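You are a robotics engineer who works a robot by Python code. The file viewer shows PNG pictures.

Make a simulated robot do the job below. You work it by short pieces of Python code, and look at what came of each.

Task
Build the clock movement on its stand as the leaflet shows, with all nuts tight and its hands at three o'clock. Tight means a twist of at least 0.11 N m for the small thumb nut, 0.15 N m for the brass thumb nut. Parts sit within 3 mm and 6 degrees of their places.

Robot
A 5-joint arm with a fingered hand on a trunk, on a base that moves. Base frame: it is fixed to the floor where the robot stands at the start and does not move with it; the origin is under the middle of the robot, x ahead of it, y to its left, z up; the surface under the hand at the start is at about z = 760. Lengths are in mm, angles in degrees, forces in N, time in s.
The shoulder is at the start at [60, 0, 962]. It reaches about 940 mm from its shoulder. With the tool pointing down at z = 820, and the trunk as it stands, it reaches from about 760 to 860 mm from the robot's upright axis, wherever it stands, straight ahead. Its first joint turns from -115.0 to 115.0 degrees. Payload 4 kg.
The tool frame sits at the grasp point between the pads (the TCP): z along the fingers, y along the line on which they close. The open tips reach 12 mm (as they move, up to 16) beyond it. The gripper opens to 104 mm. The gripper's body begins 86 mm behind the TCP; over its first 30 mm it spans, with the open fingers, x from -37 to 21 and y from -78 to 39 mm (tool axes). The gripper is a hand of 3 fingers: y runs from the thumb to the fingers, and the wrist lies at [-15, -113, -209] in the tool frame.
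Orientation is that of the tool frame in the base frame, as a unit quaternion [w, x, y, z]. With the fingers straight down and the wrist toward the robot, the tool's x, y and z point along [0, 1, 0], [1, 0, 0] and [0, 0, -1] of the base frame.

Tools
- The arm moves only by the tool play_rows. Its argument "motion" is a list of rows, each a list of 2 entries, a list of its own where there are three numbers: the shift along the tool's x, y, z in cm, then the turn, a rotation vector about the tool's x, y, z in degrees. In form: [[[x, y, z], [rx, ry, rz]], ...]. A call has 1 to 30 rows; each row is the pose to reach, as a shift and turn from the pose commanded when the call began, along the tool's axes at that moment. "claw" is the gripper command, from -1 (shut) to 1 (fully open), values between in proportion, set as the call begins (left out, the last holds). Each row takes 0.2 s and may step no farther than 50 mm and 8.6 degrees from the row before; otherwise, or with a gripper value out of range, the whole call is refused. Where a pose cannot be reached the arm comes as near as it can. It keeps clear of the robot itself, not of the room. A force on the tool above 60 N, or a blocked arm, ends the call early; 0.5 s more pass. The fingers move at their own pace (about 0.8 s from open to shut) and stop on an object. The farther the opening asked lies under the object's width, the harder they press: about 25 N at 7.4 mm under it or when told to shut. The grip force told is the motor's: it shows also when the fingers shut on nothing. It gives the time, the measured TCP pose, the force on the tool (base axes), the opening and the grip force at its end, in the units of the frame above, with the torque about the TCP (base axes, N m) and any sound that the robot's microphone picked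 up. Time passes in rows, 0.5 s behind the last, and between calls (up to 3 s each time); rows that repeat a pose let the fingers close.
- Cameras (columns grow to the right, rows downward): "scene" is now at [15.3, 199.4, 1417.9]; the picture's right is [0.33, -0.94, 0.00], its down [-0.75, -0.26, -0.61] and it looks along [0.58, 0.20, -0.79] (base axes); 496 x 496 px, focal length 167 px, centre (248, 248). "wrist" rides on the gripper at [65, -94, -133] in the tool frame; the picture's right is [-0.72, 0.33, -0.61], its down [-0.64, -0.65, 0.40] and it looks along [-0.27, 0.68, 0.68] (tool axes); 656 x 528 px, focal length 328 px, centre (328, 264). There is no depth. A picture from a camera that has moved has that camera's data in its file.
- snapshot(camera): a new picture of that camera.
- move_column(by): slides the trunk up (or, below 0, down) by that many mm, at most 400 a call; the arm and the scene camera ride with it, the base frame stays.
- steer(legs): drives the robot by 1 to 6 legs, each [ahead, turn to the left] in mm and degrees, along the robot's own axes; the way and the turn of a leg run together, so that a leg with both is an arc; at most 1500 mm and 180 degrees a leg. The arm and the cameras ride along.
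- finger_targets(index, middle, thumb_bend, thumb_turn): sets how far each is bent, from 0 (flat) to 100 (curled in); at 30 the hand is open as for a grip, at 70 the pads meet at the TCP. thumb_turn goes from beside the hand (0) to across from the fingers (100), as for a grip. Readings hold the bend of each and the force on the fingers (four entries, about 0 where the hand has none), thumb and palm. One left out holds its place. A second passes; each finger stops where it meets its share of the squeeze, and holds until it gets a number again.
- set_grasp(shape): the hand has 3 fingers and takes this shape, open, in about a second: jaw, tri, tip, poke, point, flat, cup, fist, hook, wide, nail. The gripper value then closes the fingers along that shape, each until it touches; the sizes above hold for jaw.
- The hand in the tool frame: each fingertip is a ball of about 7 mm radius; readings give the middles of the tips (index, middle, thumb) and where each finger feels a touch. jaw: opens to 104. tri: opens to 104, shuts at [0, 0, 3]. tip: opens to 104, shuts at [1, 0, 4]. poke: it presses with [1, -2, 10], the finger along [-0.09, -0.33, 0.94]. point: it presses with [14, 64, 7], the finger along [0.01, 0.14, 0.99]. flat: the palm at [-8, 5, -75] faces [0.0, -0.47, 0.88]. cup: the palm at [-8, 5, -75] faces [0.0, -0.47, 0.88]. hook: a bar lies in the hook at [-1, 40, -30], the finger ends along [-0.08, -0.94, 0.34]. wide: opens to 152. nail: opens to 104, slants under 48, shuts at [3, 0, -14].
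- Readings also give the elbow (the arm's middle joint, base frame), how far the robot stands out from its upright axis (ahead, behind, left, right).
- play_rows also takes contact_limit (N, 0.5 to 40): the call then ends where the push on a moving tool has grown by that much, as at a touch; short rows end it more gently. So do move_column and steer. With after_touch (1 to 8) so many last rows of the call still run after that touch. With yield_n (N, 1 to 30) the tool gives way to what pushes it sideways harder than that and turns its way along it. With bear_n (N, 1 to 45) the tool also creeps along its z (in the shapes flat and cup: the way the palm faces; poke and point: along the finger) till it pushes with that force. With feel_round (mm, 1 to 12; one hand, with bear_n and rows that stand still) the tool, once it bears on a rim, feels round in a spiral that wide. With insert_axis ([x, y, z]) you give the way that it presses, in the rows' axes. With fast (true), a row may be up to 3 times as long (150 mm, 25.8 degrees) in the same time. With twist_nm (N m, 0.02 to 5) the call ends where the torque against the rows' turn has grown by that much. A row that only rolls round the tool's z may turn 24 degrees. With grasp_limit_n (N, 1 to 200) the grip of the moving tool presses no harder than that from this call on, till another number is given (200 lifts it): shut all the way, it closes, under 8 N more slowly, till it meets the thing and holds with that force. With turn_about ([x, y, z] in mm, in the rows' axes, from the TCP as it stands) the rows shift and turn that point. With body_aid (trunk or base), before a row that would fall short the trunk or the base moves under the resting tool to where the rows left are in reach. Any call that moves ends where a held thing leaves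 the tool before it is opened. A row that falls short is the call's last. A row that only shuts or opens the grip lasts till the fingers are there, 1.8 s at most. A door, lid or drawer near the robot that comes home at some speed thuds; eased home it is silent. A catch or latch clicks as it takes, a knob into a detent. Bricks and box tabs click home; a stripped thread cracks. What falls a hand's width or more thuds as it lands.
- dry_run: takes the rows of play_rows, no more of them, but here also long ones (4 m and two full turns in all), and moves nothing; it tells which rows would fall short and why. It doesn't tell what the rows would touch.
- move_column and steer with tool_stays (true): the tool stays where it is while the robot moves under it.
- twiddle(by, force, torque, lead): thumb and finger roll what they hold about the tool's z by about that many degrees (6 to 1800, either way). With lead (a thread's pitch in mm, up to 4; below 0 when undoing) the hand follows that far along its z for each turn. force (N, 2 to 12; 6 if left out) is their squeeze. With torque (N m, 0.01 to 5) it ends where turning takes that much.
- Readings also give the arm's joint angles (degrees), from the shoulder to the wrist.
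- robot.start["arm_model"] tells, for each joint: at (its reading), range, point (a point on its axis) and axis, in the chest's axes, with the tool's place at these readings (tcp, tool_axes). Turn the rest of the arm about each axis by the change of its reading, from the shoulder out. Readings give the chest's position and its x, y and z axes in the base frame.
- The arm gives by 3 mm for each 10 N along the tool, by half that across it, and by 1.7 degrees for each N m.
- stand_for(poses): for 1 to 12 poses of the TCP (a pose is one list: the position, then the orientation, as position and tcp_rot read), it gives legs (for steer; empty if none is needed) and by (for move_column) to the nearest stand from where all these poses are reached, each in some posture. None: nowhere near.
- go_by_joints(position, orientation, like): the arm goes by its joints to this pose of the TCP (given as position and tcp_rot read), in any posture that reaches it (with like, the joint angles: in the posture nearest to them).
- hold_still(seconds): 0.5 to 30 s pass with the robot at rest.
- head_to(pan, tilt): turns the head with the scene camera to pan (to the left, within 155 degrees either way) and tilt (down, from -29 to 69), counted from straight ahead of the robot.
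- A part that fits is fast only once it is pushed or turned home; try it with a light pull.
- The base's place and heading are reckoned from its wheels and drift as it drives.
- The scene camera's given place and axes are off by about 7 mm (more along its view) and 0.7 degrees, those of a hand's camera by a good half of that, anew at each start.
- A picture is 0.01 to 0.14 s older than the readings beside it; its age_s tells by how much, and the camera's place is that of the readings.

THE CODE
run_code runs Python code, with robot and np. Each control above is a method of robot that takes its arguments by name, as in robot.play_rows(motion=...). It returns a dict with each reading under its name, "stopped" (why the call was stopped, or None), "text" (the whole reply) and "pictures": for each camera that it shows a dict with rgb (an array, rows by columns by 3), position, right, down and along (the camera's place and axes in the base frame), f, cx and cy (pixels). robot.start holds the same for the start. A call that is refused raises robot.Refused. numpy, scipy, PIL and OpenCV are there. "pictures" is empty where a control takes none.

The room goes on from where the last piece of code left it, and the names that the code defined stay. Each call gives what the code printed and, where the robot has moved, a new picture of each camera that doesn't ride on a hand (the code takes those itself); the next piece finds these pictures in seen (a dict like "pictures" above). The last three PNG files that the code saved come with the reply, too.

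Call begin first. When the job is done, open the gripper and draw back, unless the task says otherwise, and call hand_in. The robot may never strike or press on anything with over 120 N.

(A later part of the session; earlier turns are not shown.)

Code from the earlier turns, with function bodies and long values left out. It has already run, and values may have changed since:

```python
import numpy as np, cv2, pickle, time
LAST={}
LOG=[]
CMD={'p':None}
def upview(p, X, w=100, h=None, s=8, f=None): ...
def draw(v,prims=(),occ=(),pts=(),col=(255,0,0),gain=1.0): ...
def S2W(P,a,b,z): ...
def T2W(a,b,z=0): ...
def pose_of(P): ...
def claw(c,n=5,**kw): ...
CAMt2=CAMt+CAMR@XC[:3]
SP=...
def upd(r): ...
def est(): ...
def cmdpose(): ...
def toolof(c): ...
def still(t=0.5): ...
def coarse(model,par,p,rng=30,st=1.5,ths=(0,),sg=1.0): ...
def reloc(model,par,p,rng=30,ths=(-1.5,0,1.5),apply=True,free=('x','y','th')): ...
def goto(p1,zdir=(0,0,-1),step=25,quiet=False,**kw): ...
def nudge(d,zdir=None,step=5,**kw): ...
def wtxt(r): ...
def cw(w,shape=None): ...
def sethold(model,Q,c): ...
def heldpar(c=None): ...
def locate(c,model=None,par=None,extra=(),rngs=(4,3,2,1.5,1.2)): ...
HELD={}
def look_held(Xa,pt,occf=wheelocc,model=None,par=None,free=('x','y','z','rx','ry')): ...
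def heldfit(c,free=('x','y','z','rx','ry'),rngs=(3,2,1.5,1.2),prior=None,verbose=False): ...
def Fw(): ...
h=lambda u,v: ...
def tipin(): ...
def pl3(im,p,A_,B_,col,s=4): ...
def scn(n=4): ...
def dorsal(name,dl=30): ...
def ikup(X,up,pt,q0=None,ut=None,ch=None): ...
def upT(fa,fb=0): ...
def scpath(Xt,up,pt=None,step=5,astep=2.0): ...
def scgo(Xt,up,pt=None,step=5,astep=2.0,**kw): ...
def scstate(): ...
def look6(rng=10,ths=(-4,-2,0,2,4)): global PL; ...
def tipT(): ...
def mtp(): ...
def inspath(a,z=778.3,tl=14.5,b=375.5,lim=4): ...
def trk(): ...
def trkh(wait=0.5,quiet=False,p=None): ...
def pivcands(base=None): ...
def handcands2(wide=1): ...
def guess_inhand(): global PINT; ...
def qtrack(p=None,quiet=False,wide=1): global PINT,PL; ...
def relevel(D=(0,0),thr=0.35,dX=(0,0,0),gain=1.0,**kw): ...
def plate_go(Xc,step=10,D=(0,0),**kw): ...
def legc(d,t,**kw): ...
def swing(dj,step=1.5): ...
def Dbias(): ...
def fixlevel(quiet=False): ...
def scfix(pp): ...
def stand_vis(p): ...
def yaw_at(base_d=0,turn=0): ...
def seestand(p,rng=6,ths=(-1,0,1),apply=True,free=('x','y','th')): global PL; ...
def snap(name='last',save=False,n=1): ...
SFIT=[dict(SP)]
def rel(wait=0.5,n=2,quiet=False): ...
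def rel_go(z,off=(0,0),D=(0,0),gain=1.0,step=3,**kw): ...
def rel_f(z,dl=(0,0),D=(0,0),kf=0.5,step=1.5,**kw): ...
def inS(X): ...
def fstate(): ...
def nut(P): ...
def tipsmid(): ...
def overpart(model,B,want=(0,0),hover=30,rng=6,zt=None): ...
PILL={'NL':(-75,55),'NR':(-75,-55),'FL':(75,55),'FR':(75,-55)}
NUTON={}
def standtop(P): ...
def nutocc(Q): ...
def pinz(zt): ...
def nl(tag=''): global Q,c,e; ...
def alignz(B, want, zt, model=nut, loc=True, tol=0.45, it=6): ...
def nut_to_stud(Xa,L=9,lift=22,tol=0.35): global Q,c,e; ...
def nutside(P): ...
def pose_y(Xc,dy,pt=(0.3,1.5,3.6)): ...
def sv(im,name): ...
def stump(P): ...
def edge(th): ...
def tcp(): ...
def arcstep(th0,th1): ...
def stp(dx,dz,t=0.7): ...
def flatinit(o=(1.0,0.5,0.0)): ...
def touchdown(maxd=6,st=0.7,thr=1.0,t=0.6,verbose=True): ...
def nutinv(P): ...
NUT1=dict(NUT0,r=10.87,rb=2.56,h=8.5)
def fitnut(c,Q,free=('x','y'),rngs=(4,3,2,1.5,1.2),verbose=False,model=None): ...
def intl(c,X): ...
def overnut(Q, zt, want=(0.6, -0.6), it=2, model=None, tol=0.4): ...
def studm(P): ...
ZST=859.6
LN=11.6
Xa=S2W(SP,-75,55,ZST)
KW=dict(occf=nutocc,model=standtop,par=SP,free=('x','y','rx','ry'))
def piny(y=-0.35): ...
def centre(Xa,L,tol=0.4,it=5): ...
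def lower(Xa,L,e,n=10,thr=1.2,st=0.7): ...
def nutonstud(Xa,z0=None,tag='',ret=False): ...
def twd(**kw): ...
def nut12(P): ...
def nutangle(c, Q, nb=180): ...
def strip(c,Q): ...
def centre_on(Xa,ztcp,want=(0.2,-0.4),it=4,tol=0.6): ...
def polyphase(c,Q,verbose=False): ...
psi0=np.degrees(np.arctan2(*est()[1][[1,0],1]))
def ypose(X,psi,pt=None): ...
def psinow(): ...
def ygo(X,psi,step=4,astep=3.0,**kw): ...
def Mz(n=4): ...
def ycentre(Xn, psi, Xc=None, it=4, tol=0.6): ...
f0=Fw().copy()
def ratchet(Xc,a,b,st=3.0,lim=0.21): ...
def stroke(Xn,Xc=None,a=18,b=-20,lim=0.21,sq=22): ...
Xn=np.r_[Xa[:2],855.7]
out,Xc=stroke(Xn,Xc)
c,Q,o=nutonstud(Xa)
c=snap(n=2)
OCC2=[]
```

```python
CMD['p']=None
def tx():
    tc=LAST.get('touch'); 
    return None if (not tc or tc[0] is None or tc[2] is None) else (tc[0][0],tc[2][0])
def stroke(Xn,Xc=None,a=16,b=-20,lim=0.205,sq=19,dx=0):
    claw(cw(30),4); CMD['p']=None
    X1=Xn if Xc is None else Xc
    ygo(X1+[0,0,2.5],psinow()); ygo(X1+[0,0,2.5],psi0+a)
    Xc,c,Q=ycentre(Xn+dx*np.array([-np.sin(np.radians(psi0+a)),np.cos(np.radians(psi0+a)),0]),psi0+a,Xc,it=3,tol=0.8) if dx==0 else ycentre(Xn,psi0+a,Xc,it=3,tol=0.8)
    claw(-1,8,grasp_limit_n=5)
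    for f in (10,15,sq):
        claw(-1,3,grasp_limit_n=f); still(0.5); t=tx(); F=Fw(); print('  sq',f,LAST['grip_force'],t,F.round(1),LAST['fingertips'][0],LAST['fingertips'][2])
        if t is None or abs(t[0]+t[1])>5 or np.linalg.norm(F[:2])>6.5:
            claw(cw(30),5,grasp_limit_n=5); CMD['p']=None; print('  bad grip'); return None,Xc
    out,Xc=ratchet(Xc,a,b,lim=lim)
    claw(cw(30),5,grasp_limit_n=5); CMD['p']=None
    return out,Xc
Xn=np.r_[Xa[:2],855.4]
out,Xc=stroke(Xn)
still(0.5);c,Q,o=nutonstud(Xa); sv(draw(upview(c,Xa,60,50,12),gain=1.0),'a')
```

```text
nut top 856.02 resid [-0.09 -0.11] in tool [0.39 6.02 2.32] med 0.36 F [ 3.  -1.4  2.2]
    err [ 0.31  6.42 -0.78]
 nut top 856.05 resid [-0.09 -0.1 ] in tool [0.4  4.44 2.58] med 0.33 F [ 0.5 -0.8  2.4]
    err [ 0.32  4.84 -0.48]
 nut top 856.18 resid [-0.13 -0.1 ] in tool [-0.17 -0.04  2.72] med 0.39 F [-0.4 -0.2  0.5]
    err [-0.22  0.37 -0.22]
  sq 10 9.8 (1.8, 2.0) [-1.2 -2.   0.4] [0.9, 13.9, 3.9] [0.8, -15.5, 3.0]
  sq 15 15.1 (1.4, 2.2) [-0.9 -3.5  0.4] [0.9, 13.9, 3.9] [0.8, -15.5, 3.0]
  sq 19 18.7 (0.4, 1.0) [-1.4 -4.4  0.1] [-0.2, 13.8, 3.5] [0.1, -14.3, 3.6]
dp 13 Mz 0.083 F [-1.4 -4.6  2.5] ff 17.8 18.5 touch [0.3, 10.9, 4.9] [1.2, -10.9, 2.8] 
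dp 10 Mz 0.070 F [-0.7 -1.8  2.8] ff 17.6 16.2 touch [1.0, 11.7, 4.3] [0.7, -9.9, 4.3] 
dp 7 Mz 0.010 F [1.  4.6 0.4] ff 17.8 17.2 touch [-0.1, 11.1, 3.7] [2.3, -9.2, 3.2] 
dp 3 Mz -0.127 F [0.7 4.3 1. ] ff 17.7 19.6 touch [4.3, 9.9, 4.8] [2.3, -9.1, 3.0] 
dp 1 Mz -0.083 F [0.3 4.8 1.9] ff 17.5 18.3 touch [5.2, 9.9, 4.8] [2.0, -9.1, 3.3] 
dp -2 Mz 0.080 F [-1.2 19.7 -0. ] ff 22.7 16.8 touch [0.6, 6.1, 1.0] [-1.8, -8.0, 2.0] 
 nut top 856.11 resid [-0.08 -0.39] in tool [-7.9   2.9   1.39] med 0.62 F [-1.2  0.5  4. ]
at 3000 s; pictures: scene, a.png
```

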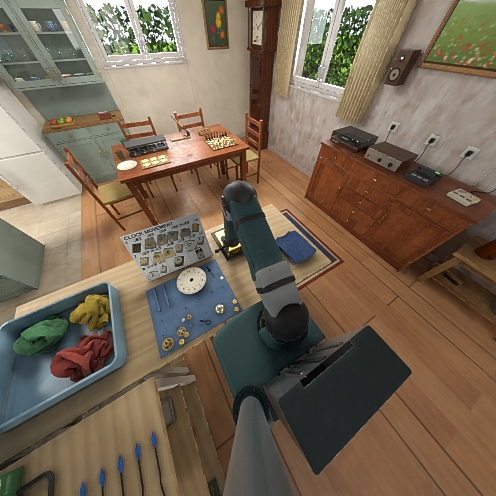

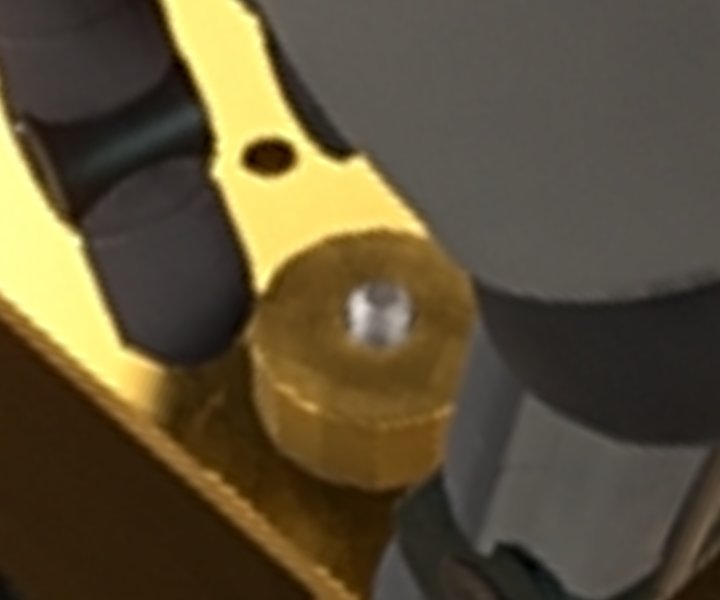

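```python
def dump(n):
    for t in LOG[-n:]:
        d={l.split(':')[0]:l.split(':',1)[1] for l in t.split('\n') if ':' in l}
        print(*[d.get(k) for k in ('clock','position','ft_force','moment','grip_width','joint angles','chest position','stopped')],[k for k in d if k not in ('clock','position','tcp_rot','ft_force','mean force','moment','grip_width','grip_force','shape','bend','finger forces','fingertips','touch','joint angles','elbow','trunk travel left (down, up)','robot x, y, heading','stands out','chest position','chest axes','head pan, tilt')])
dump(18)
print(LAST['position'])
r=upd(robot.play_rows(motion=[[[0,0,-0.4],[0,0,0]],[[0,0,-0.8],[0,0,0]],[[0,0,-1.2],[0,0,0]],[[0,0,-1.6],[0,0,0]]])); CMD['p']=None
still(0.5); print(LAST['position'],Fw())
c,Q,o=nutonstud(Xa)
```

```text
2966.9  [800.3, 379.8, 861.0]  [-0.5, -2.2, 0.2]  [0.02, 0.03, 0.05]  33.1  [6.2, 57.4, 0.0, 106.1, 0.0, -21.3, -10.4]  [222.2, 165.0, 1248.2] None ["joints allow a turn about the tool's z of"]
 2968.4  [799.9, 379.6, 860.7]  [-1.9, -4.5, 0.3]  [0.02, 0.01, 0.1]  30.9  [6.3, 57.5, 0.0, 106.1, 0.0, -21.2, -10.5]  [221.9, 164.5, 1248.2] None ["joints allow a turn about the tool's z of"]
 2970.0  [787.6, 372.2, 859.5]  [0.6, 0.7, 0.1]  [0.01, -0.02, -0.01]  28.3  [6.6, 56.6, 0.0, 108.9, 0.0, -22.6, -10.2]  [222.3, 165.1, 1248.2] None ["joints allow a turn about the tool's z of"]
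 2971.5  [787.2, 370.6, 860.2]  [3.2, 0.3, 0.7]  [0.01, -0.01, -0.03]  28.2  [6.1, 56.7, 0.0, 109.2, 0.0, -24.1, -18.5]  [222.5, 165.1, 1248.2] None ["joints allow a turn about the tool's z of"]
 2972.2  [787.1, 372.1, 858.2]  [3.3, 0.3, 2.0]  [0.01, -0.06, -0.05]  28.6  [6.0, 56.9, 0.0, 109.2, 0.0, -24.4, -18.4]  [222.4, 164.9, 1248.2] None ["joints allow a turn about the tool's z of"]
 2973.7  [789.1, 374.2, 858.8]  [1.1, -0.3, 1.8]  [0.02, -0.02, -0.01]  29.3  [6.0, 57.1, 0.0, 108.6, 0.0, -23.9, -18.4]  [222.2, 164.9, 1248.2] None ["joints allow a turn about the tool's z of"]
 2975.4  [792.7, 375.9, 858.3]  [-0.6, -0.3, 1.0]  [0.04, -0.01, -0.01]  29.1  [5.8, 57.2, 0.0, 107.8, 0.0, -23.1, -18.3]  [222.1, 165.0, 1248.2] None ["joints allow a turn about the tool's z of"]
 2978.5  [792.8, 375.8, 858.4]  [-0.8, -0.7, -0.2]  [0.03, 0.02, 0.01]  15.6  [5.8, 57.2, 0.0, 107.8, 0.0, -23.1, -18.3]  [222.1, 164.9, 1248.2] None ["joints allow a turn about the tool's z of"]
 2979.2  [793.1, 375.7, 858.3]  [-0.5, -1.9, 0.7]  [-0.01, -0.03, 0.03]  15.3  [5.8, 57.2, 0.0, 107.8, 0.0, -23.2, -18.3]  [222.3, 164.8, 1248.2] None ["joints allow a turn about the tool's z of"]
 2980.4  [793.1, 375.4, 858.4]  [1.5, -4.0, 1.3]  [0.01, -0.07, 0.01]  14.3  [5.8, 57.2, 0.0, 107.8, 0.0, -23.2, -18.3]  [222.2, 164.5, 1248.2] None ["joints allow a turn about the tool's z of"]
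 2981.6  [793.0, 375.5, 858.2]  [0.6, -3.7, 0.3]  [0.03, -0.06, 0.06]  14.3  [5.8, 57.3, 0.0, 107.8, 0.0, -23.2, -18.4]  [222.3, 164.5, 1248.2] None ["joints allow a turn about the tool's z of"]
 2983.1  [791.5, 375.6, 859.1]  [0.0, -5.1, 2.6]  [0.03, -0.1, 0.1]  15.2  [6.1, 57.3, 0.0, 107.5, 0.0, -22.5, -14.7]  [222.4, 164.7, 1248.3] None ["joints allow a turn about the tool's z of"]
 2985.3  [791.7, 374.5, 858.8]  [-0.9, -3.2, 2.8]  [0.0, -0.05, 0.09]  14.4  [6.3, 57.2, 0.0, 107.7, 0.0, -22.3, -11.8]  [222.6, 165.0, 1248.3] None ["joints allow a turn about the tool's z of"]
 2987.9  [791.6, 375.4, 859.1]  [-1.5, 3.4, 0.1]  [0.02, -0.06, 0.06]  14.0  [6.5, 57.1, 0.0, 107.4, 0.0, -21.3, -7.9]  [223.1, 166.6, 1248.8] None ["joints allow a turn about the tool's z of"]
 2990.2  [791.8, 376.0, 858.7]  [-2.2, 5.0, 1.3]  [0.0, 0.0, -0.03]  13.8  [6.7, 57.2, 0.0, 107.5, 0.0, -21.6, -4.2]  [222.9, 167.0, 1248.8] None ["joints allow a turn about the tool's z of"]
 2992.4  [792.5, 375.8, 859.0]  [-2.4, 4.8, 2.5]  [0.0, -0.01, -0.09]  14.8  [7.1, 57.3, 0.0, 107.3, 0.0, -21.3, -0.9]  [222.6, 166.7, 1248.8] None ["joints allow a turn about the tool's z of"]
 2994.6  [793.1, 375.4, 857.8]  [-1.8, 3.0, 1.4]  [0.01, 0.03, -0.05]  15.5  [7.3, 57.4, 0.0, 107.4, 0.0, -21.5, 2.5]  [222.9, 166.8, 1248.8] None ["joints allow a turn about the tool's z of"]
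 2999.8  [788.6, 381.4, 857.1]  [-1.0, -0.9, 2.2]  [0.03, -0.02, -0.02]  26.5  [6.5, 57.3, 0.0, 107.5, 0.0, -21.3, 2.6]  [222.1, 165.3, 1248.0] None ["joints allow a turn about the tool's z of"]
[751.54, 241.48, 858.4]
[755.99, 234.98, 874.4] [0.02 0.1  0.26]
 nut top 856.52 resid [-0.75 -0.31] in tool [-0.06 -0.96 15.69] med 0.35 F [0.  0.1 0.3]
at 3002 s; pictures: scene
```

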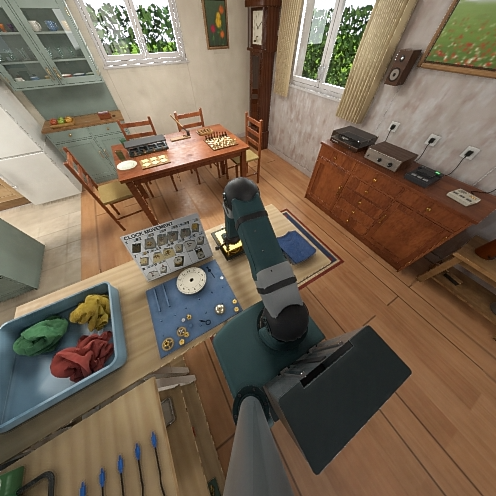

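```python
print([l for l in LOG[-1].split('\n') if 'joints allow' in l])
claw(cw(29),3)
goto(np.r_[Xa[:2],868],step=4,quiet=True)
c,Q,o=centre_on(Xa,859.2)
ph=lambda: [polyphase(snap(n=3),Q,True) for i in range(1)]
ph()
r=twd(by=70,force=12)
claw(cw(29),3); still(0.5); c,Q,o=nutonstud(Xa); ph()
r=twd(by=70,force=12)
claw(cw(29),3); still(0.5); c,Q,o=nutonstud(Xa); ph()
sv(draw(upview(c,Xa,60,50,12),gain=1.0),'a')
```

```text
["joints allow a turn about the tool's z of: [0.0, 0.0]"]
 nut top 856.86 resid [0.05 0.04] in tool [-1.54  1.88 11.55] med 0.54 F [ 0.1 -0.1  0.3]
 nut top 856.87 resid [-0.06 -0.16] in tool [-0.06 -1.47  1.43] med 0.49 F [-0.3  0.2  0.4]
 nut top 856.73 resid [0.08 0.03] in tool [ 0.88 -1.08  2.39] med 0.57 F [ 0.1 -0.3  0.2]
 nut top 856.43 resid [-0.11 -0.17] in tool [ 0.17 -0.11  2.86] med 0.71 F [-0.  -0.3 -0.1]
   phase 17.5 rms 0.108 (worst 0.212) n 33
twiddle {'by': 70, 'force': 12} -> ['ft_force: [-0.5, -0.6, 0.8]', 'moment: [-0.02, 0.04, 0.03]', 'grip_width: 27.9', 'fingers rolled: 53.0', 'strokes: 2', 'stopped: it turns too hard, or the strokes slip, at about 0.18 N m'] t 7.3
 nut top 856.74 resid [-0.33 -0.22] in tool [-0.01 -0.46  2.25] med 0.48 F [-0.2 -0.1 -0. ]
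   phase 19.0 rms 0.186 (worst 0.265) n 29
twiddle {'by': 70, 'force': 12} -> ['ft_force: [-1.2, 0.5, -0.6]', 'moment: [0.0, -0.01, 0.0]', 'grip_width: 25.8', 'fingers rolled: 51.0', 'strokes: 2', 'stopped: it turns too hard, or the strokes slip, at about 0.18 N m'] t 7.2
 nut top 857.05 resid [-0.48 -0.16] in tool [-0.02 -0.29  1.99] med 0.65 F [ 0.  0. -0.]
   phase 13.5 rms 0.189 (worst 0.301) n 42
at 3025 s; pictures: scene, a.png
```

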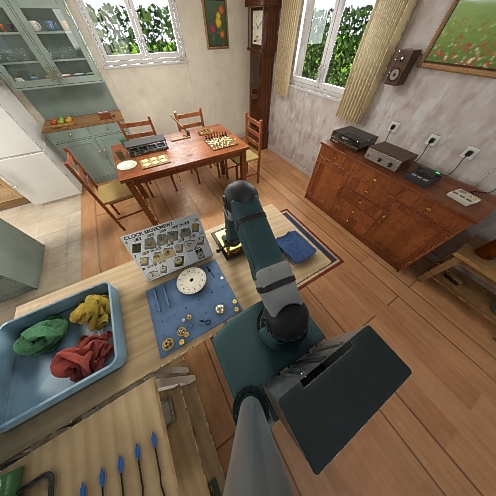

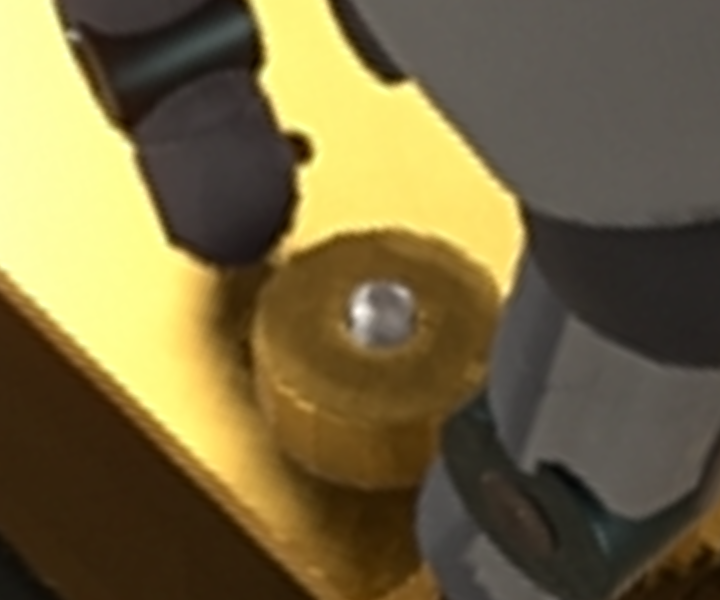

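```python
nudge([0,0,35],step=8); still(0.6)
NUTON['NL']=856.1
c=snap(n=3); Qs=reloc(standtop,SP,c,rng=5,ths=(-3,-2,-1,0,1,2,3),apply=False)
print(Qs,SP); print(LAST['robot x, y, heading'] if 'robot x, y, heading' in LAST else '')
sv(draw(upview(c,S2W(SP,-40,0,845),240,200,4),*standtop(Qs)),'a')
```

```text
n 156 med 0.23 x=847.35(0.06) y=213.42(0.06) th=24.31(0.05)
shift [-0.23  2.11  0.  ] -0.77
{'x': np.float64(847.346907576821), 'y': np.float64(213.42040478391706), 'th': np.float64(24.30815036935007), 'dz': 0, 'pa': 75, 'pb': 55, 'rp': np.float64(5.835685635856917), 'zp': np.float64(840.644715421503), 'rs': np.float64(2.617670860589146), 'zs': np.float64(858.5575706722133), 'zb': np.float64(784.6085369515895), 'za': np.float64(837.8470549155691), 'ra': np.float64(3.0123679551927425), 'ba': np.float64(-46.24974764730883), 'bb': np.float64(0.11314661686703041), 'ta': np.float64(28.712201162498438), 'tb': np.float64(-28.05903153098655), 'ea': np.float64(46.09682707695791), 'eb': np.float64(1.3630428187150336), 'aa': 78.8, 'ab': np.float64(1.3708114733224737), 'zan': np.float64(838.3630672620963), 'la': np.float64(126.2198231622877), 'rl': np.float64(5.778112452725009), 'zl': np.float64(834.6529377246338), 'zls': np.float64(851.2635276602024), 'zc1': 875, 'zc2': np.float64(892.8622763510897), 'rc2': np.float64(2.1013247378048856), 's0': np.float64(-101.48963377764754), 's1': np.float64(166.11337089863434), 'sb': np.float64(81.90779815609876), 'zst': np.float64(777.706322565403), 'qa': np.float64(89.97657622810681), 'qb': np.float64(69.7312305841908), 'px': 0.2, 'py': 0.4, 'pth': -0.03} {'x': np.float64(846.2886585600606), 'y': np.float64(215.25964329804572), 'th': np.float64(23.533705159843187), 'dz': 0, 'pa': 75, 'pb': 55, 'rp': np.float64(5.835685635856917), 'zp': np.float64(840.644715421503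), 'rs': np.float64(2.617670860589146), 'zs': np.float64(858.5575706722133), 'zb': np.float64(784.6085369515895), 'za': np.float64(837.8470549155691), 'ra': np.float64(3.0123679551927425), 'ba': np.float64(-46.24974764730883), 'bb': np.float64(0.11314661686703041), 'ta': np.float64(28.712201162498438), 'tb': np.float64(-28.05903153098655), 'ea': np.float64(46.09682707695791), 'eb': np.float64(1.3630428187150336), 'aa': 78.8, 'ab': np.float64(1.3708114733224737), 'zan': np.float64(838.3630672620963), 'la': np.float64(126.2198231622877), 'rl': np.float64(5.778112452725009), 'zl': np.float64(834.6529377246338), 'zls': np.float64(851.2635276602024), 'zc1': 875, 'zc2': np.float64(892.8622763510897), 'rc2': np.float64(2.1013247378048856), 's0': np.float64(-101.48963377764754), 's1': np.float64(166.11337089863434), 'sb': np.float64(81.90779815609876), 'zst': np.float64(777.706322565403), 'qa': np.float64(89.97657622810681), 'qb': np.float64(69.7312305841908), 'px': 0.2, 'py': 0.4, 'pth': -0.03}
[np.float64(178.97812655047485), np.float64(39.00308176688978), np.float64(24.24140500301954)]
at 3027 s; pictures: scene, a.png
```

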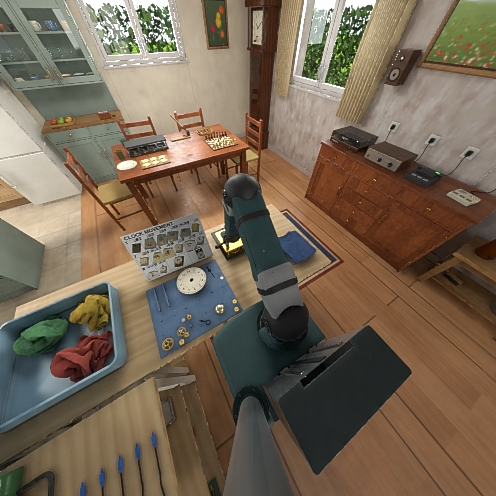

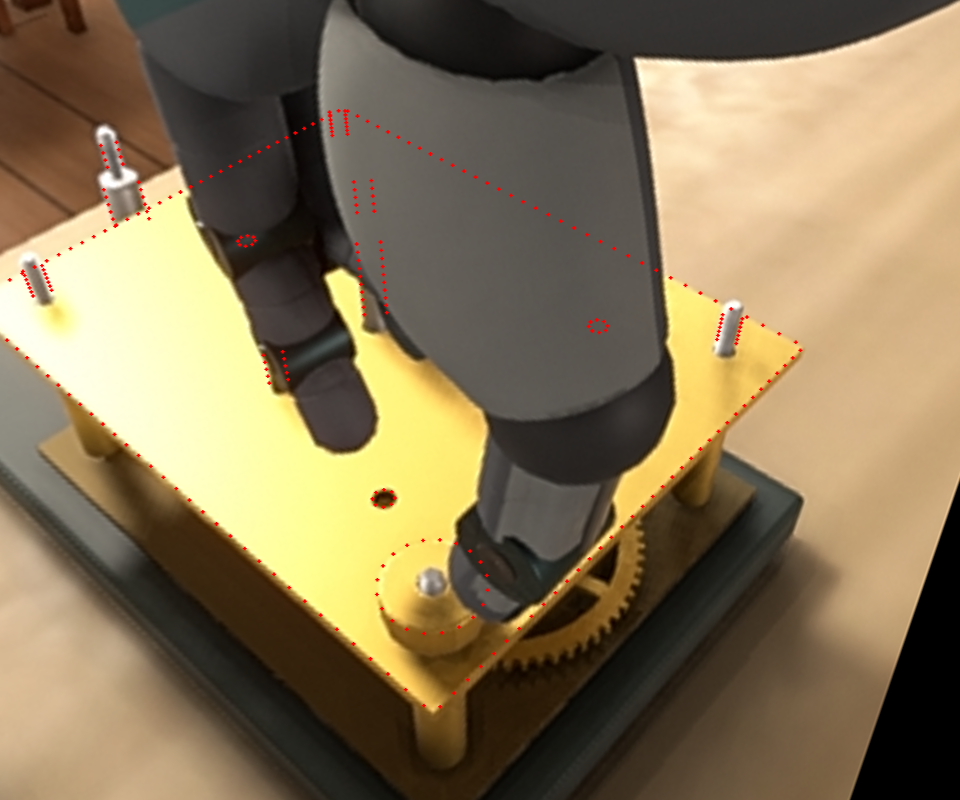

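```python
SP.update(x=Qs['x'],y=Qs['y'],th=Qs['th']); print(SFIT[0] is SP)
del NUTON['NL']
Xa=S2W(SP,-75,55,ZST)
goto(np.r_[Xa[:2],868],step=8,quiet=True)
c,Q,o=centre_on(Xa,859.0)
S=[]
def nutpic(): 
    c=snap(n=3); locate(c,standtop,SP,extra=nutocc(Q)); polyphase(c,Q,True); return draw(upview(c,pose_of(Q)[0],28,28,10),gain=1.6)
S.append(nutpic())
for i in range(3):
    r=twd(by=100,force=12); claw(cw(29),3); still(0.5); S.append(nutpic())
c,Q,o=nutonstud(Xa)
sv(np.hstack(S),'a')
```

```text
True
 nut top 855.85 resid [-0.02 -0.09] in tool [-1.03  0.51 12.8 ] med 0.31 F [-0.2  0.1 -0.1]
 nut top 856.09 resid [-0.03  0.01] in tool [-0.15 -0.02  2.2 ] med 0.23 F [ 0.2 -0.3  1.5]
 nut top 856.11 resid [0.05 0.06] in tool [ 0.19 -1.11  1.99] med 0.27 F [-0.  -0.1  0.7]
 nut top 856.13 resid [0.05 0.05] in tool [ 0.08 -1.19  2.84] med 0.21 F [ 0.3  0.  -0.3]
   phase 12.0 rms 0.125 (worst 0.185) n 56
twiddle {'by': 100, 'force': 12} -> ['ft_force: [0.3, 0.3, 0.1]', 'moment: [-0.03, 0.0, 0.0]', 'grip_width: 24.5', 'fingers rolled: 67.0', 'strokes: 2', 'stopped: it turns too hard, or the strokes slip, at about 0.19 N m'] t 7.6
   phase 8.0 rms 0.111 (worst 0.178) n 54
twiddle {'by': 100, 'force': 12} -> ['ft_force: [0.3, -0.1, 0.0]', 'moment: [-0.03, 0.0, -0.02]', 'grip_width: 25.7', 'fingers rolled: 68.0', 'strokes: 2', 'stopped: it turns too hard, or the strokes slip, at about 0.19 N m'] t 7.2
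   phase 9.5 rms 0.124 (worst 0.191) n 53
twiddle {'by': 100, 'force': 12} -> ['ft_force: [0.5, -0.4, 0.2]', 'moment: [0.0, -0.01, -0.01]', 'grip_width: 20.9', 'fingers rolled: 67.0', 'strokes: 2', 'stopped: it turns too hard, or the strokes slip, at about 0.17 N m'] t 7.3
   phase 4.5 rms 0.098 (worst 0.177) n 52
 nut top 856.01 resid [-0.02  0.01] in tool [-0.04 -0.45  2.98] med 0.22 F [-0.2 -0.1  0.8]
at 3058 s; pictures: scene, a.png
```

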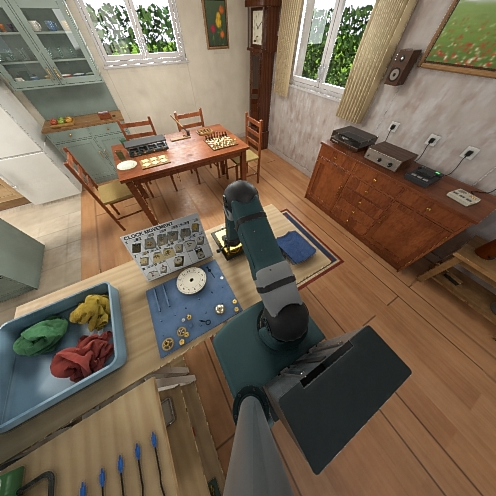

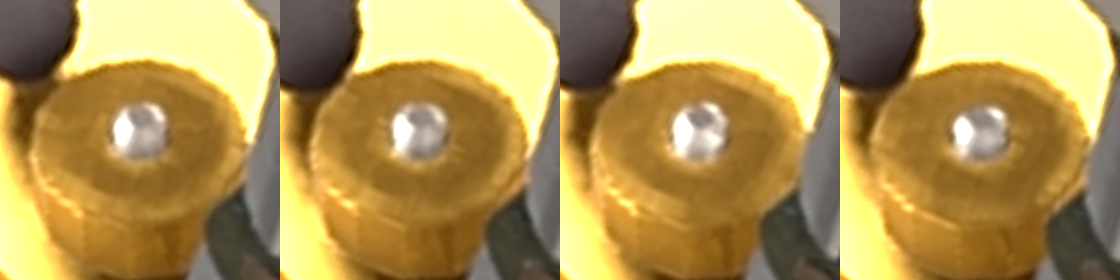

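```python
NUTON['NL']=856.1
def picknut(ab,N=None,ztop=779.1,drop=2.3,op=31,model=None,show_=True):
    global f0
    N=N or NUT1
    X=T2W(ab[0],ab[1],ztop); Q=dict(N,x=X[0],y=X[1],z=ztop)
    claw(cw(op),2,grasp_limit_n=5)
    goto(X+[0,0,40],step=25,quiet=True); still(0.5)
    c=snap(n=2); Q=coarse(model or nut,Q,c,6,ths=(0,))
    Q,c=overnut(Q,13,want=(0.3,-0.5),model=model,tol=0.6)
    nudge([0,0,-7.5],step=4,contact_limit=2.5); still(0.8); f0=Fw().copy()
    ok=touchdown(9,0.8,0.9,verbose=False); tz=toolof(snap())[0][2]; print('touch',ok,tz,Fw()-f0,LAST.get('touch'))
    Q['z']=tz-drop
    nudge([0,0,0.6],step=2); still(0.5)
    for i in range(3):
        c=snap(n=2); Q=fitnut(c,Q,model=model); o=intl(c,pose_of(Q)[0]); print('  in tool',o.round(2),(Fw()-f0).round(1))
        e=np.array([o[0]-0.3,o[1]+0.5,0])
        if abs(e[0])<0.7 and abs(e[1])<1.2 or i==2: break
        nudge(0.7*toolof(c)[1]@e,step=2); still(0.5)
    claw(-1,10,grasp_limit_n=5); still(0.5); print(wtxt(LAST))
    c=snap(n=2); Q=fitnut(c,Q,model=model); sethold(model or nut,Q,c)
    nudge([0,0,8],step=3); nudge([0,0,12],step=6)
    ys=[]
    for i in range(5):
        r=still(0.5); tc=r.get('touch')
        if tc and tc[0] and tc[2]: ys.append([(tc[0][k]+tc[2][k])/2 for k in range(3)])
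    print('touch mid',np.mean(ys,0) if ys else None,LAST['grip_width'])
    c=snap(n=2); Q=heldfit(c,('x','y','rx','ry'),verbose=True); print(HELD['o'],HELD['R'][:,2])
    return Q,c
goto(np.r_[est()[0][:2],905],step=12,quiet=True)
goto(T2W(560,200,890),step=40,quiet=True)
Q,c=picknut((444,327))
sv(draw(upview(c,pose_of(Q)[0],70,60,10),*nut(Q)),'a')
```

```text
in tool [ 0.15  3.53 43.11] n 59 med 0.25
  in tool [-1.96 -0.6  13.41] n 51 med 0.36
  in tool [ 0.13 -1.   12.95] n 53 med 0.31
touch True 780.8470537912756 [ 0.07 -0.28  2.55] [[2.9, 23.6, 11.6], None, None]
  in tool [ 1.2  -0.33  2.24] [ 0.2 -0.2  0.3]
  in tool [ 1.25 -0.38  2.27] [-0.1  0.3 -0. ]
  in tool [-0.19 -0.01  3.21] [0.3 0.  0.2]
['ft_force: [-0.3, 0.7, 1.9]', 'mean force: [0.11, -0.15, 1.41]', 'moment: [0.02, 0.0, 0.02]', 'grip_width: 16.7', 'grip_force: 2.9', 'shape: tip', 'bend: [64.0, 97.0, 62.0, 100.0]', 'finger forces: [5.1, 0.1, 0.1, 0.0, 3.2, 0.1]', 'fingertips: [[0.5, 13.6, 4.5], [-8.0, -2.7, -53.9], [0.1, -17.6, 3.5]]', 'touch: [[2.5, 10.6, 7.2], -, [2.0, -12.5, 2.5]]']
touch mid [ 1.64 -2.23  3.44] 16.7
n 45 med 0.14 x=274.88(0.07) y=479.70(0.09) rx=1.14(1.16) ry=-1.78(0.83)
[ 0.47 -0.94  3.1 ] [ 0.03 -0.03 -1.  ]
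at 3087 s; pictures: scene, a.png
```

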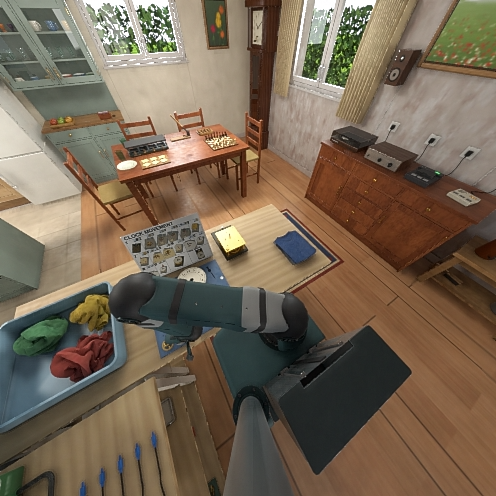

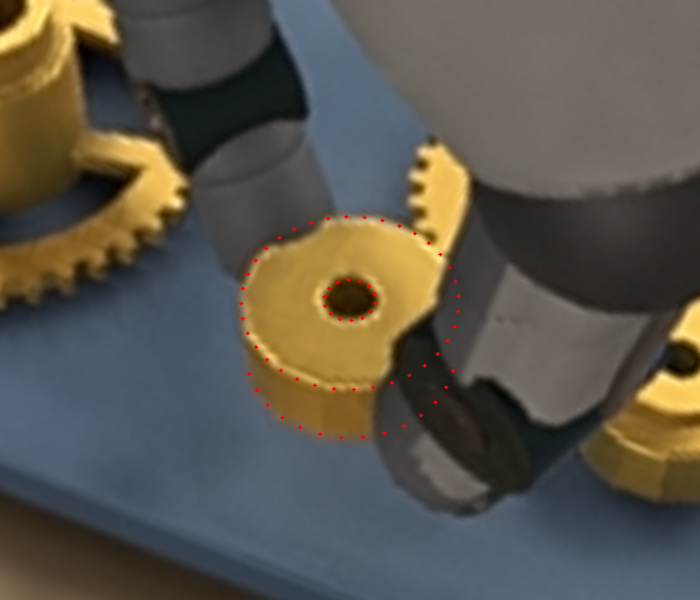

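```python
claw(-1,6,grasp_limit_n=5.5); still(0.5); print(wtxt(LAST))
c=snap(n=2); Q=heldfit(c,('x','y','rx','ry'),verbose=True); print(HELD['o'],HELD['R'][:,2])
def carry(name,ab=None,ztip=None,h=40):
    a,b=ab or PILL[name]; Xa=S2W(SP,a,b,ztip or ZST)
    goto(np.r_[est()[0][:2],915],step=20,quiet=True)
    goto(np.r_[Xa[:2],max(915,Xa[2]+h)],step=35,quiet=True); still(0.6)
    global OCC2
    c=snap(n=3); OCC2=nutocc(heldpar(c)); reloc(standtop,SP,c,rng=3,ths=(0,),free=('x','y')); CMD['p']=None; OCC2=[]
    return Xa,c
def calib(Xa,L,off=4.5):
    global f0
    R=est()[1]; ey=R[:,1].copy(); ey[2]=0
    Xo=Xa+off*ey
    goto(Xo+[0,0,4.5+L]-R@HELD['o'],step=10,contact_limit=3,quiet=True); CMD['p']=None
    c,Q,e=centre(Xo,L,tol=0.8,it=3)
    still(0.8); f0=Fw().copy(); last=e[2]; o0=HELD['o'].copy()
    for i in range(14):
        nudge(np.r_[-0.4*e[:2],-0.7],step=2); still(0.5); c,Q,e=look_held(Xo,[0,0,-L],**KW); F=Fw()-f0; print('   F',F.round(2))
        if F[2]>0.7: break
        last=e[2]; o0=HELD['o'].copy()
    d=o0-CAMt2; dz=np.clip((HELD['o'][1]-o0[1])/(d[1]/d[2]),0,3)
    zc=min(e[2]+dz,last); print('contact at',e[2],dz,last,'->',zc)
    nudge([0,0,2.5],step=2); still(0.5)
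    c,Q,e=look_held(Xo,[0,0,-L],**KW)
    dz2=(HELD['o'][1]-o0[1])/(d[1]/d[2]); print('slid up',dz2)
    pinz(o0[2]+zc-max(dz2,0)); print(HELD['o'])
Xa,c=carry('NR')
calib(Xa,LN)
c=snap(n=2); sv(draw(upview(c,Xa,70,60,10),*nut(heldpar(c)),pts=[Xa]),'a')
```

```text
['ft_force: [-0.1, 0.3, -1.0]', 'mean force: [0.06, -0.01, -0.1]', 'moment: [0.03, 0.02, 0.01]', 'grip_width: 16.7', 'grip_force: 3.3', 'shape: tip', 'bend: [64.0, 97.0, 62.0, 100.0]', 'finger forces: [3.2, 0.0, 0.1, 0.0, 3.1, 0.1]', 'fingertips: [[-0.2, 13.8, 4.5], [-8.0, -2.7, -53.9], [0.1, -17.6, 3.5]]', 'touch: [[1.1, 7.9, 3.7], -, [1.9, -11.7, 3.4]]']
n 46 med 0.12 x=274.86(0.07) y=479.67(0.09) rx=1.34(1.16) ry=-1.89(0.83)
[ 0.47 -0.93  3.1 ] [ 0.03 -0.03 -1.  ]
n 283 med 0.39 x=847.38(0.05) y=213.35(0.04)
shift [0.   0.08 0.  ] 0.00
 off(T) [-0.75  1.83  4.28] tilt(T) [ 2.1  -0.63] th -100.9 held [ 1.44 -1.01  3.1 ] loc [0.64 0.41 0.42] 247 med 0.24
 off(T) [-0.98  2.04  4.33] tilt(T) [ 3.61 -1.92] th -100.9 held [ 1.43 -0.9   3.1 ] loc [0.6  0.39 0.47] 244 med 0.30
 off(T) [-1.1   0.    5.26] tilt(T) [ 3.9  -2.92] th -101.3 held [ 1.5  -0.88  3.1 ] loc [ 0.76 -0.01  0.46] 254 med 0.27
 off(T) [ 0.38 -0.8   3.96] tilt(T) [ 3.63 -2.8 ] th -101.3 held [ 1.47 -0.91  3.1 ] loc [0.9  0.2  0.65] 251 med 0.27
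   F [ 0.05 -0.05  0.25]
 off(T) [ 0.91 -0.01  3.72] tilt(T) [ 3.73 -2.56] th -101.3 held [ 1.47 -0.91  3.1 ] loc [ 0.53 -0.37  0.38] 249 med 0.27
   F [-0.09 -0.67  0.24]
 off(T) [-0.38  0.67  3.39] tilt(T) [ 3.72 -2.5 ] th -101.3 held [ 1.46 -1.01  3.1 ] loc [ 0.35 -0.34  0.84] 242 med 0.31
   F [ 0.22 -0.09  0.51]
 off(T) [0.67 0.18 2.15] tilt(T) [ 3.25 -2.55] th -101.3 held [ 1.47 -0.98  3.1 ] loc [ 0.86 -0.05  0.08] 251 med 0.28
   F [-0.22 -0.97  0.21]
 off(T) [ 0.19 -0.63  1.07] tilt(T) [ 3.64 -2.89] th -101.4 held [ 1.47 -0.92  3.1 ] loc [ 0.54 -0.36  0.65] 245 med 0.27
   F [-0.06  0.41  0.31]
 off(T) [0.65 0.26 0.85] tilt(T) [ 3.93 -2.94] th -101.3 held [ 1.47 -0.94  3.1 ] loc [ 0.8  -0.37  0.5 ] 243 med 0.26
   F [-0.13 -0.42 -0.08]
 off(T) [ 0.71 -0.07  0.04] tilt(T) [ 4.43 -1.69] th -101.3 held [ 1.41 -0.82  3.1 ] loc [0.65 0.03 0.75] 245 med 0.28
   F [0.06 0.02 0.5 ]
 off(T) [0.14 0.32 0.05] tilt(T) [ 3.92 -1.24] th -101.3 held [ 1.43 -0.72  3.1 ] loc [0.98 0.06 0.9 ] 248 med 0.23
   F [ 0.25 -0.24  0.77]
contact at 0.05192720117895533 0.1400265395242523 0.04203071207450648 -> 0.04203071207450648
 off(T) [-0.42 -0.2   1.64] tilt(T) [ 3.86 -2.1 ] th -101.4 held [ 1.47 -0.91  3.1 ] loc [ 0.31  0.12 -0.12] 257 med 0.26
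slid up -0.12982637758636842
[ 1.45 -0.88  3.14]
at 3114 s; pictures: scene, a.png
```

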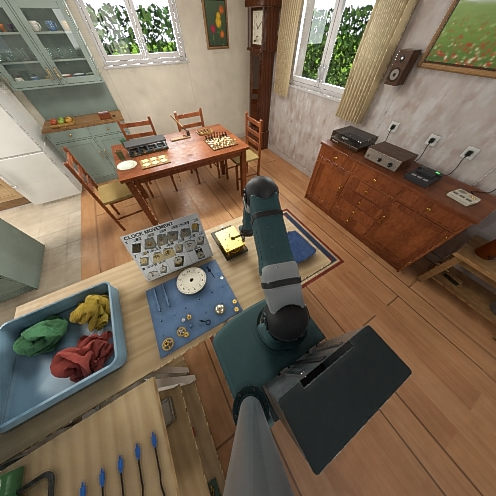

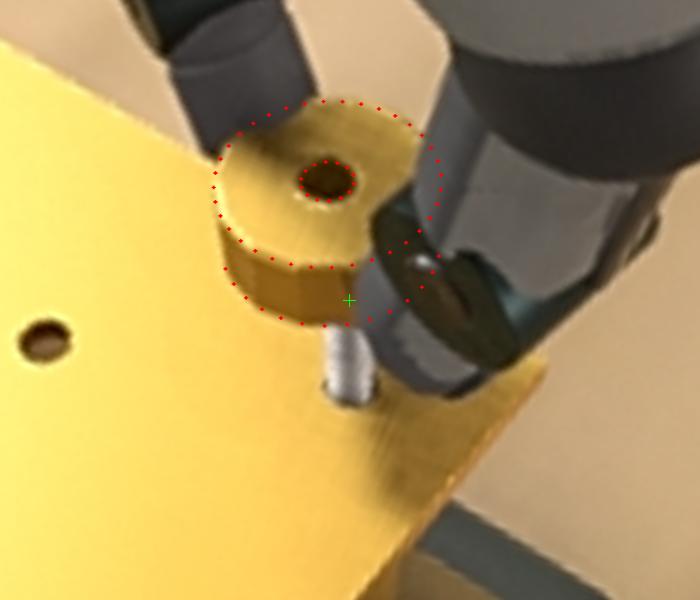

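```python
def puton(Xa,L,depth=12.0):
    global f0
    c,Q,e=centre(Xa,L,tol=0.5,it=4)
    still(0.6); f0=Fw().copy()
    for i in range(30):
        st=0.8 if e[2]>-2.5 else (2.0 if e[2]>-depth+2.5 else 0.9)
        nudge(np.r_[-0.5*e[:2],-st],step=2); still(0.5); c,Q,e=look_held(Xa,[0,0,-L],**KW); F=Fw()-f0; print('   F',F.round(2))
        if F[2]>1.2 or np.linalg.norm(F[:2])>4 or e[2]<-depth-1.0: break
    return c,Q,e
c,Q,e=puton(Xa,LN)
sv(draw(upview(c,Xa,50,50,12),*nut(Q),pts=[Xa]),'a')
```

```text
off(T) [ 3.94 -1.62  1.55] tilt(T) [ 3.8  -2.14] th -101.3 held [ 1.46 -0.89  3.14] loc [ 0.34  0.12 -0.18] 254 med 0.23
 off(T) [ 0.37 -0.64  1.98] tilt(T) [ 4.45 -2.45] th -101.4 held [ 1.46 -0.88  3.14] loc [0.72 0.12 0.2 ] 242 med 0.26
 off(T) [ 0.53 -0.72  1.95] tilt(T) [ 4.33 -2.29] th -101.4 held [ 1.47 -0.83  3.14] loc [0.73 0.09 0.18] 241 med 0.32
 off(T) [0.23 0.66 1.59] tilt(T) [ 4.22 -2.49] th -101.3 held [ 1.48 -0.88  3.14] loc [ 0.37  0.02 -0.01] 250 med 0.26
 off(T) [-0.24 -0.26  1.24] tilt(T) [ 4.42 -2.46] th -101.3 held [ 1.46 -0.85  3.14] loc [ 0.98 -0.06  0.44] 243 med 0.27
   F [-0.41  0.45  0.27]
 off(T) [0.45 0.61 0.76] tilt(T) [ 3.83 -2.22] th -101.3 held [ 1.46 -0.94  3.14] loc [ 1.06 -0.06  0.27] 245 med 0.30
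   F [0.12 0.03 0.1 ]
 off(T) [ 0.06  0.28 -1.37] tilt(T) [2.8  1.31] th -101.3 held [ 1.48 -0.79  3.14] loc [ 0.66 -0.11  0.53] 247 med 0.16
   F [ 0.14 -0.    1.  ]
 off(T) [ 0.16  0.19 -1.45] tilt(T) [2.47 1.91] th -101.3 held [ 1.49 -0.78  3.14] loc [ 0.32 -0.13  0.29] 240 med 0.16
   F [0.03 0.2  0.29]
 off(T) [ 0.14  0.2  -1.38] tilt(T) [2.39 1.88] th -101.3 held [ 1.5  -0.79  3.14] loc [ 0.63 -0.1   0.51] 245 med 0.14
   F [0.41 0.54 0.33]
 off(T) [-0.22  0.12 -3.1 ] tilt(T) [3.2  0.68] th -101.3 held [ 1.52 -0.9   3.14] loc [0.87 0.1  0.37] 240 med 0.19
   F [0.29 0.15 0.02]
 off(T) [-0.35 -0.29 -4.89] tilt(T) [ 2.64 -1.8 ] th -101.4 held [ 1.46 -0.76  3.14] loc [-0.05  0.54  0.29] 239 med 0.25
   F [ 0.57  0.43 -0.03]
 off(T) [-0.54  0.37 -7.44] tilt(T) [ 2.85 -3.27] th -101.3 held [ 1.54 -0.74  3.14] loc [0.1  0.42 0.06] 245 med 0.26
   F [0.91 0.41 0.45]
 off(T) [-0.22  0.23 -9.51] tilt(T) [ 3.41 -3.03] th -101.3 held [ 1.58 -0.84  3.14] loc [ 0.95 -0.07  0.43] 237 med 0.22
   F [-0.41  0.11  0.36]
 off(T) [-0.18  0.15 -9.71] tilt(T) [ 3.54 -2.58] th -101.3 held [ 1.58 -0.82  3.14] loc [ 0.94 -0.06  0.33] 234 med 0.21
   F [-0.26  0.24  0.19]
 off(T) [ -0.05   0.12 -10.84] tilt(T) [ 3.28 -1.95] th -101.3 held [ 1.67 -0.89  3.14] loc [ 0.72 -0.12  0.22] 209 med 0.26
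   F [0.35 0.11 0.21]
 off(T) [ -0.25   0.29 -12.31] tilt(T) [ 3.2  -1.37] th -101.3 held [ 1.82 -1.31  3.14] loc [ 0.08 -0.63  0.31] 228 med 0.26
   F [ 0.2   0.7  -0.24]
 off(T) [  0.52  -0.44 -13.41] tilt(T) [ 1.57 -0.48] th -101.3 held [ 1.39 -0.72  3.14] loc [ 0.35 -0.43  0.33] 233 med 0.18
   F [ 0.03 -0.19  2.06]
at 3138 s; pictures: scene, a.png
```

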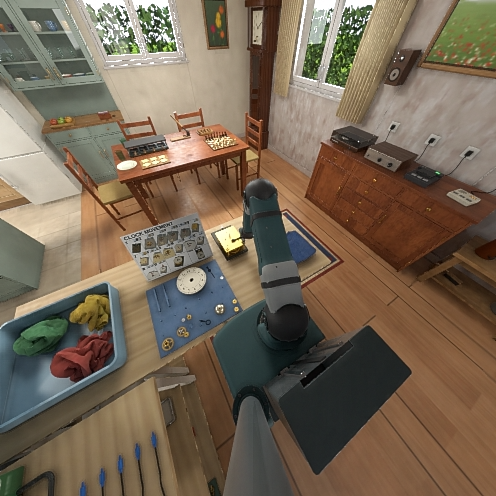

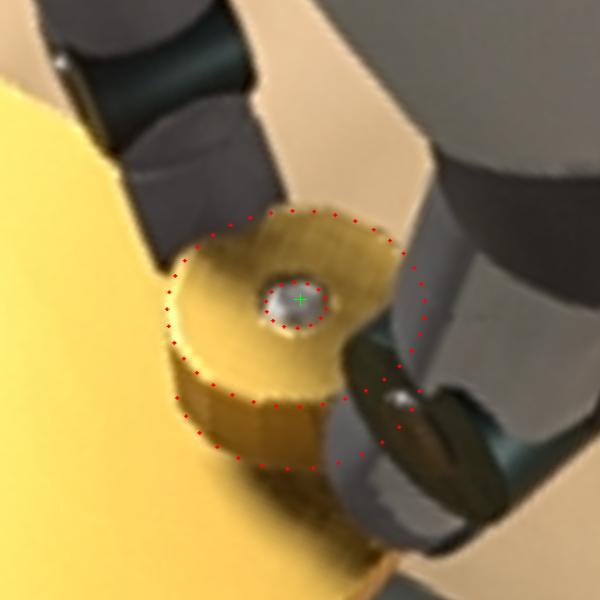

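```python
import re
def rundown(Xa,z0,by=1200,force=6,lead=0.8,dz=1.9):
    claw(cw(28),4); nutonstud.z=z0
    c,Q,o=centre_on(Xa,z0+dz)
    for k in range(3):
        r=twd(by=by,force=force,torque=0.05,lead=lead)
        still(0.5); c,Q,o=nutonstud(Xa)
        if r['stopped']: break
        by=400
    return c,Q
def tighten(Xa,ztcp,n=6,force=12,goal=0.18,by=100,op=29):
    vals=[]
    for i in range(n):
        claw(cw(op),3)
        if i%2==0: c,Q,o=centre_on(Xa,ztcp,it=3,tol=0.8)
        r=twd(by=by,force=force)
        m=re.search(r'about ([0-9.]+) N m',r['text']); vals.append(float(m.group(1)) if m else 0)
        if len(vals)>2 and min(vals[-2:])>=goal: break
    claw(cw(op),3); still(0.5); c,Q,o=nutonstud(Xa)
    print(vals)
    return c,Q,vals
c,Q=rundown(Xa,858.6)
c,Q,vals=tighten(Xa,859.4)
sv(draw(upview(c,Xa,50,50,12),*nut(Q),pts=[Xa]),'a')
```

```text
nut top 858.92 resid [0.36 0.09] in tool [ 1.58 -1.79  1.  ] med 0.24 F [0.  0.2 0.2]
 nut top 859.05 resid [0.28 0.13] in tool [ 1.34 -0.33  0.68] med 0.24 F [ 0.1  0.2 -0. ]
 nut top 858.87 resid [0.37 0.08] in tool [ 0.31 -0.57  2.78] med 0.23 F [-0.2  0.2  0. ]
 nut top 858.84 resid [0.29 0.12] in tool [-0.67 -0.9   1.71] med 0.27 F [-0.   0.1 -0.1]
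twiddle {'by': 1200, 'force': 6, 'torque': 0.05, 'lead': 0.8} -> ['ft_force: [-0.7, 0.6, -0.4]', 'moment: [0.01, 0.0, 0.0]', 'grip_width: 25.4', 'fingers rolled: 838.0', 'strokes: 20', 'stopped: the twist at the wrist rose to the torque asked for'] t 42.2
 nut top 856.49 resid [0.5  0.12] in tool [-0.49 -0.95  2.91] med 0.41 F [-0.6 -0.1  0.2]
 nut top 856.59 resid [0.34 0.11] in tool [-0.53 -0.87  2.87] med 0.32 F [-0.  -0.2  0. ]
 nut top 856.59 resid [0.25 0.15] in tool [-0.52 -0.83  2.88] med 0.27 F [ 0.1 -0.1 -0. ]
 nut top 856.52 resid [0.34 0.07] in tool [-0.2  -0.32  2.79] med 0.24 F [ 0.1  0.1 -0.1]
twiddle {'by': 100, 'force': 12} -> ['ft_force: [0.0, 0.2, -0.9]', 'moment: [-0.01, -0.02, 0.0]', 'grip_width: 23.8', 'fingers rolled: 60.0', 'strokes: 2', 'stopped: it turns too hard, or the strokes slip, at about 0.13 N m'] t 7.3
twiddle {'by': 100, 'force': 12} -> ['ft_force: [-0.4, 0.2, 0.2]', 'moment: [0.01, 0.02, 0.01]', 'grip_width: 22.5', 'fingers rolled: 64.0', 'strokes: 2', 'stopped: it turns too hard, or the strokes slip, at about 0.17 N m'] t 7.2
 nut top 856.30 resid [0.41 0.03] in tool [-0.21 -0.31  3.25] med 0.23 F [ 0.1  0.1 -0.1]
twiddle {'by': 100, 'force': 12} -> ['ft_force: [-0.6, 0.2, -1.6]', 'moment: [0.04, -0.01, 0.01]', 'grip_width: 28.7', 'fingers rolled: 74.0', 'strokes: 2', 'stopped: it turns too hard, or the strokes slip, at about 0.14 N m'] t 7.9
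twiddle {'by': 100, 'force': 12} -> ['ft_force: [0.3, -0.1, -0.5]', 'moment: [0.0, 0.01, 0.02]', 'grip_width: 23.3', 'fingers rolled: 49.0', 'strokes: 2', 'stopped: it turns too hard, or the strokes slip, at about 0.19 N m'] t 7.3
 nut top 856.17 resid [0.4  0.08] in tool [ 0.15 -0.6   4.06] med 0.28 F [-0.3 -0.1 -0.1]
 nut top 856.48 resid [0.33 0.11] in tool [0.03 0.33 2.77] med 0.28 F [0.1 0.3 0.1]
twiddle {'by': 100, 'force': 12} -> ['ft_force: [-0.5, 0.0, -0.2]', 'moment: [-0.02, -0.02, 0.0]', 'grip_width: 22.5', 'fingers rolled: 51.0', 'strokes: 2', 'stopped: it turns too hard, or the strokes slip, at about 0.20 N m'] t 7.0
 nut top 856.60 resid [0.45 0.04] in tool [0.18 0.15 3.02] med 0.29 F [-0.1  0.2  0.3]
[0.13, 0.17, 0.14, 0.19, 0.2]
at 3233 s; pictures: scene, a.png
```

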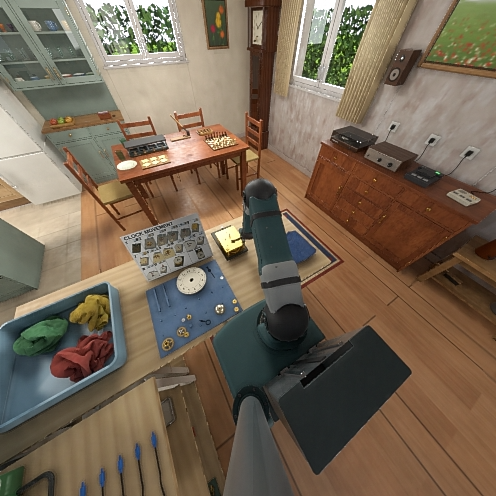

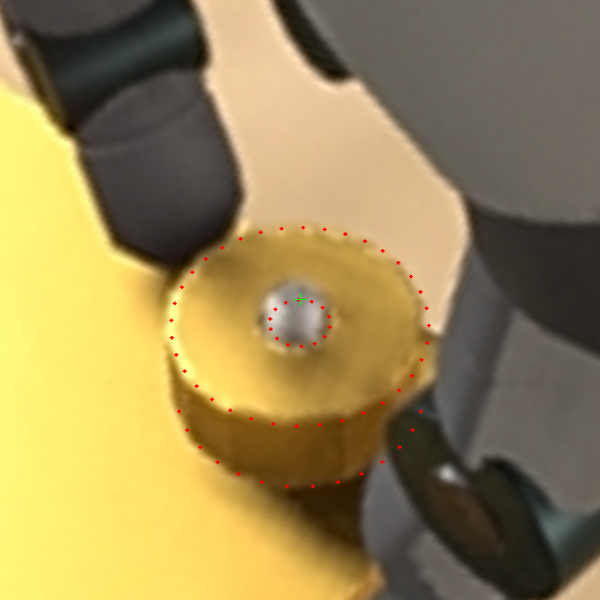

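```python
c,Q,vals=tighten(Xa,859.3,n=2)
NUTON['NR']=856.2
goto(np.r_[est()[0][:2],925],step=12,quiet=True)
goto(T2W(760,-60,930),step=30,quiet=True); still(0.5); ca=snap(n=2)
goto(T2W(740,40,960),step=30,quiet=True); still(0.5); cb=snap(n=2)
sv(ca['rgb'],'a'); sv(cb['rgb'],'b')
```

```text
nut top 856.62 resid [0.4  0.04] in tool [0.2  0.17 3.02] med 0.28 F [-0.3  0.2  0.3]
twiddle {'by': 100, 'force': 12} -> ['ft_force: [0.7, -0.4, 0.1]', 'moment: [0.01, 0.01, 0.02]', 'grip_width: 22.6', 'fingers rolled: 54.0', 'strokes: 2', 'stopped: it turns too hard, or the strokes slip, at about 0.18 N m'] t 7.3
twiddle {'by': 100, 'force': 12} -> ['ft_force: [0.6, 0.0, -0.2]', 'moment: [-0.01, -0.01, -0.03]', 'grip_width: 26.1', 'fingers rolled: 52.0', 'strokes: 2', 'stopped: it turns too hard, or the strokes slip, at about 0.17 N m'] t 7.2
 nut top 856.64 resid [0.29 0.14] in tool [0.3  0.21 2.62] med 0.26 F [ 0.5 -0.1  0. ]
[0.18, 0.17]
at 3257 s; pictures: scene, a.png, b.png
```

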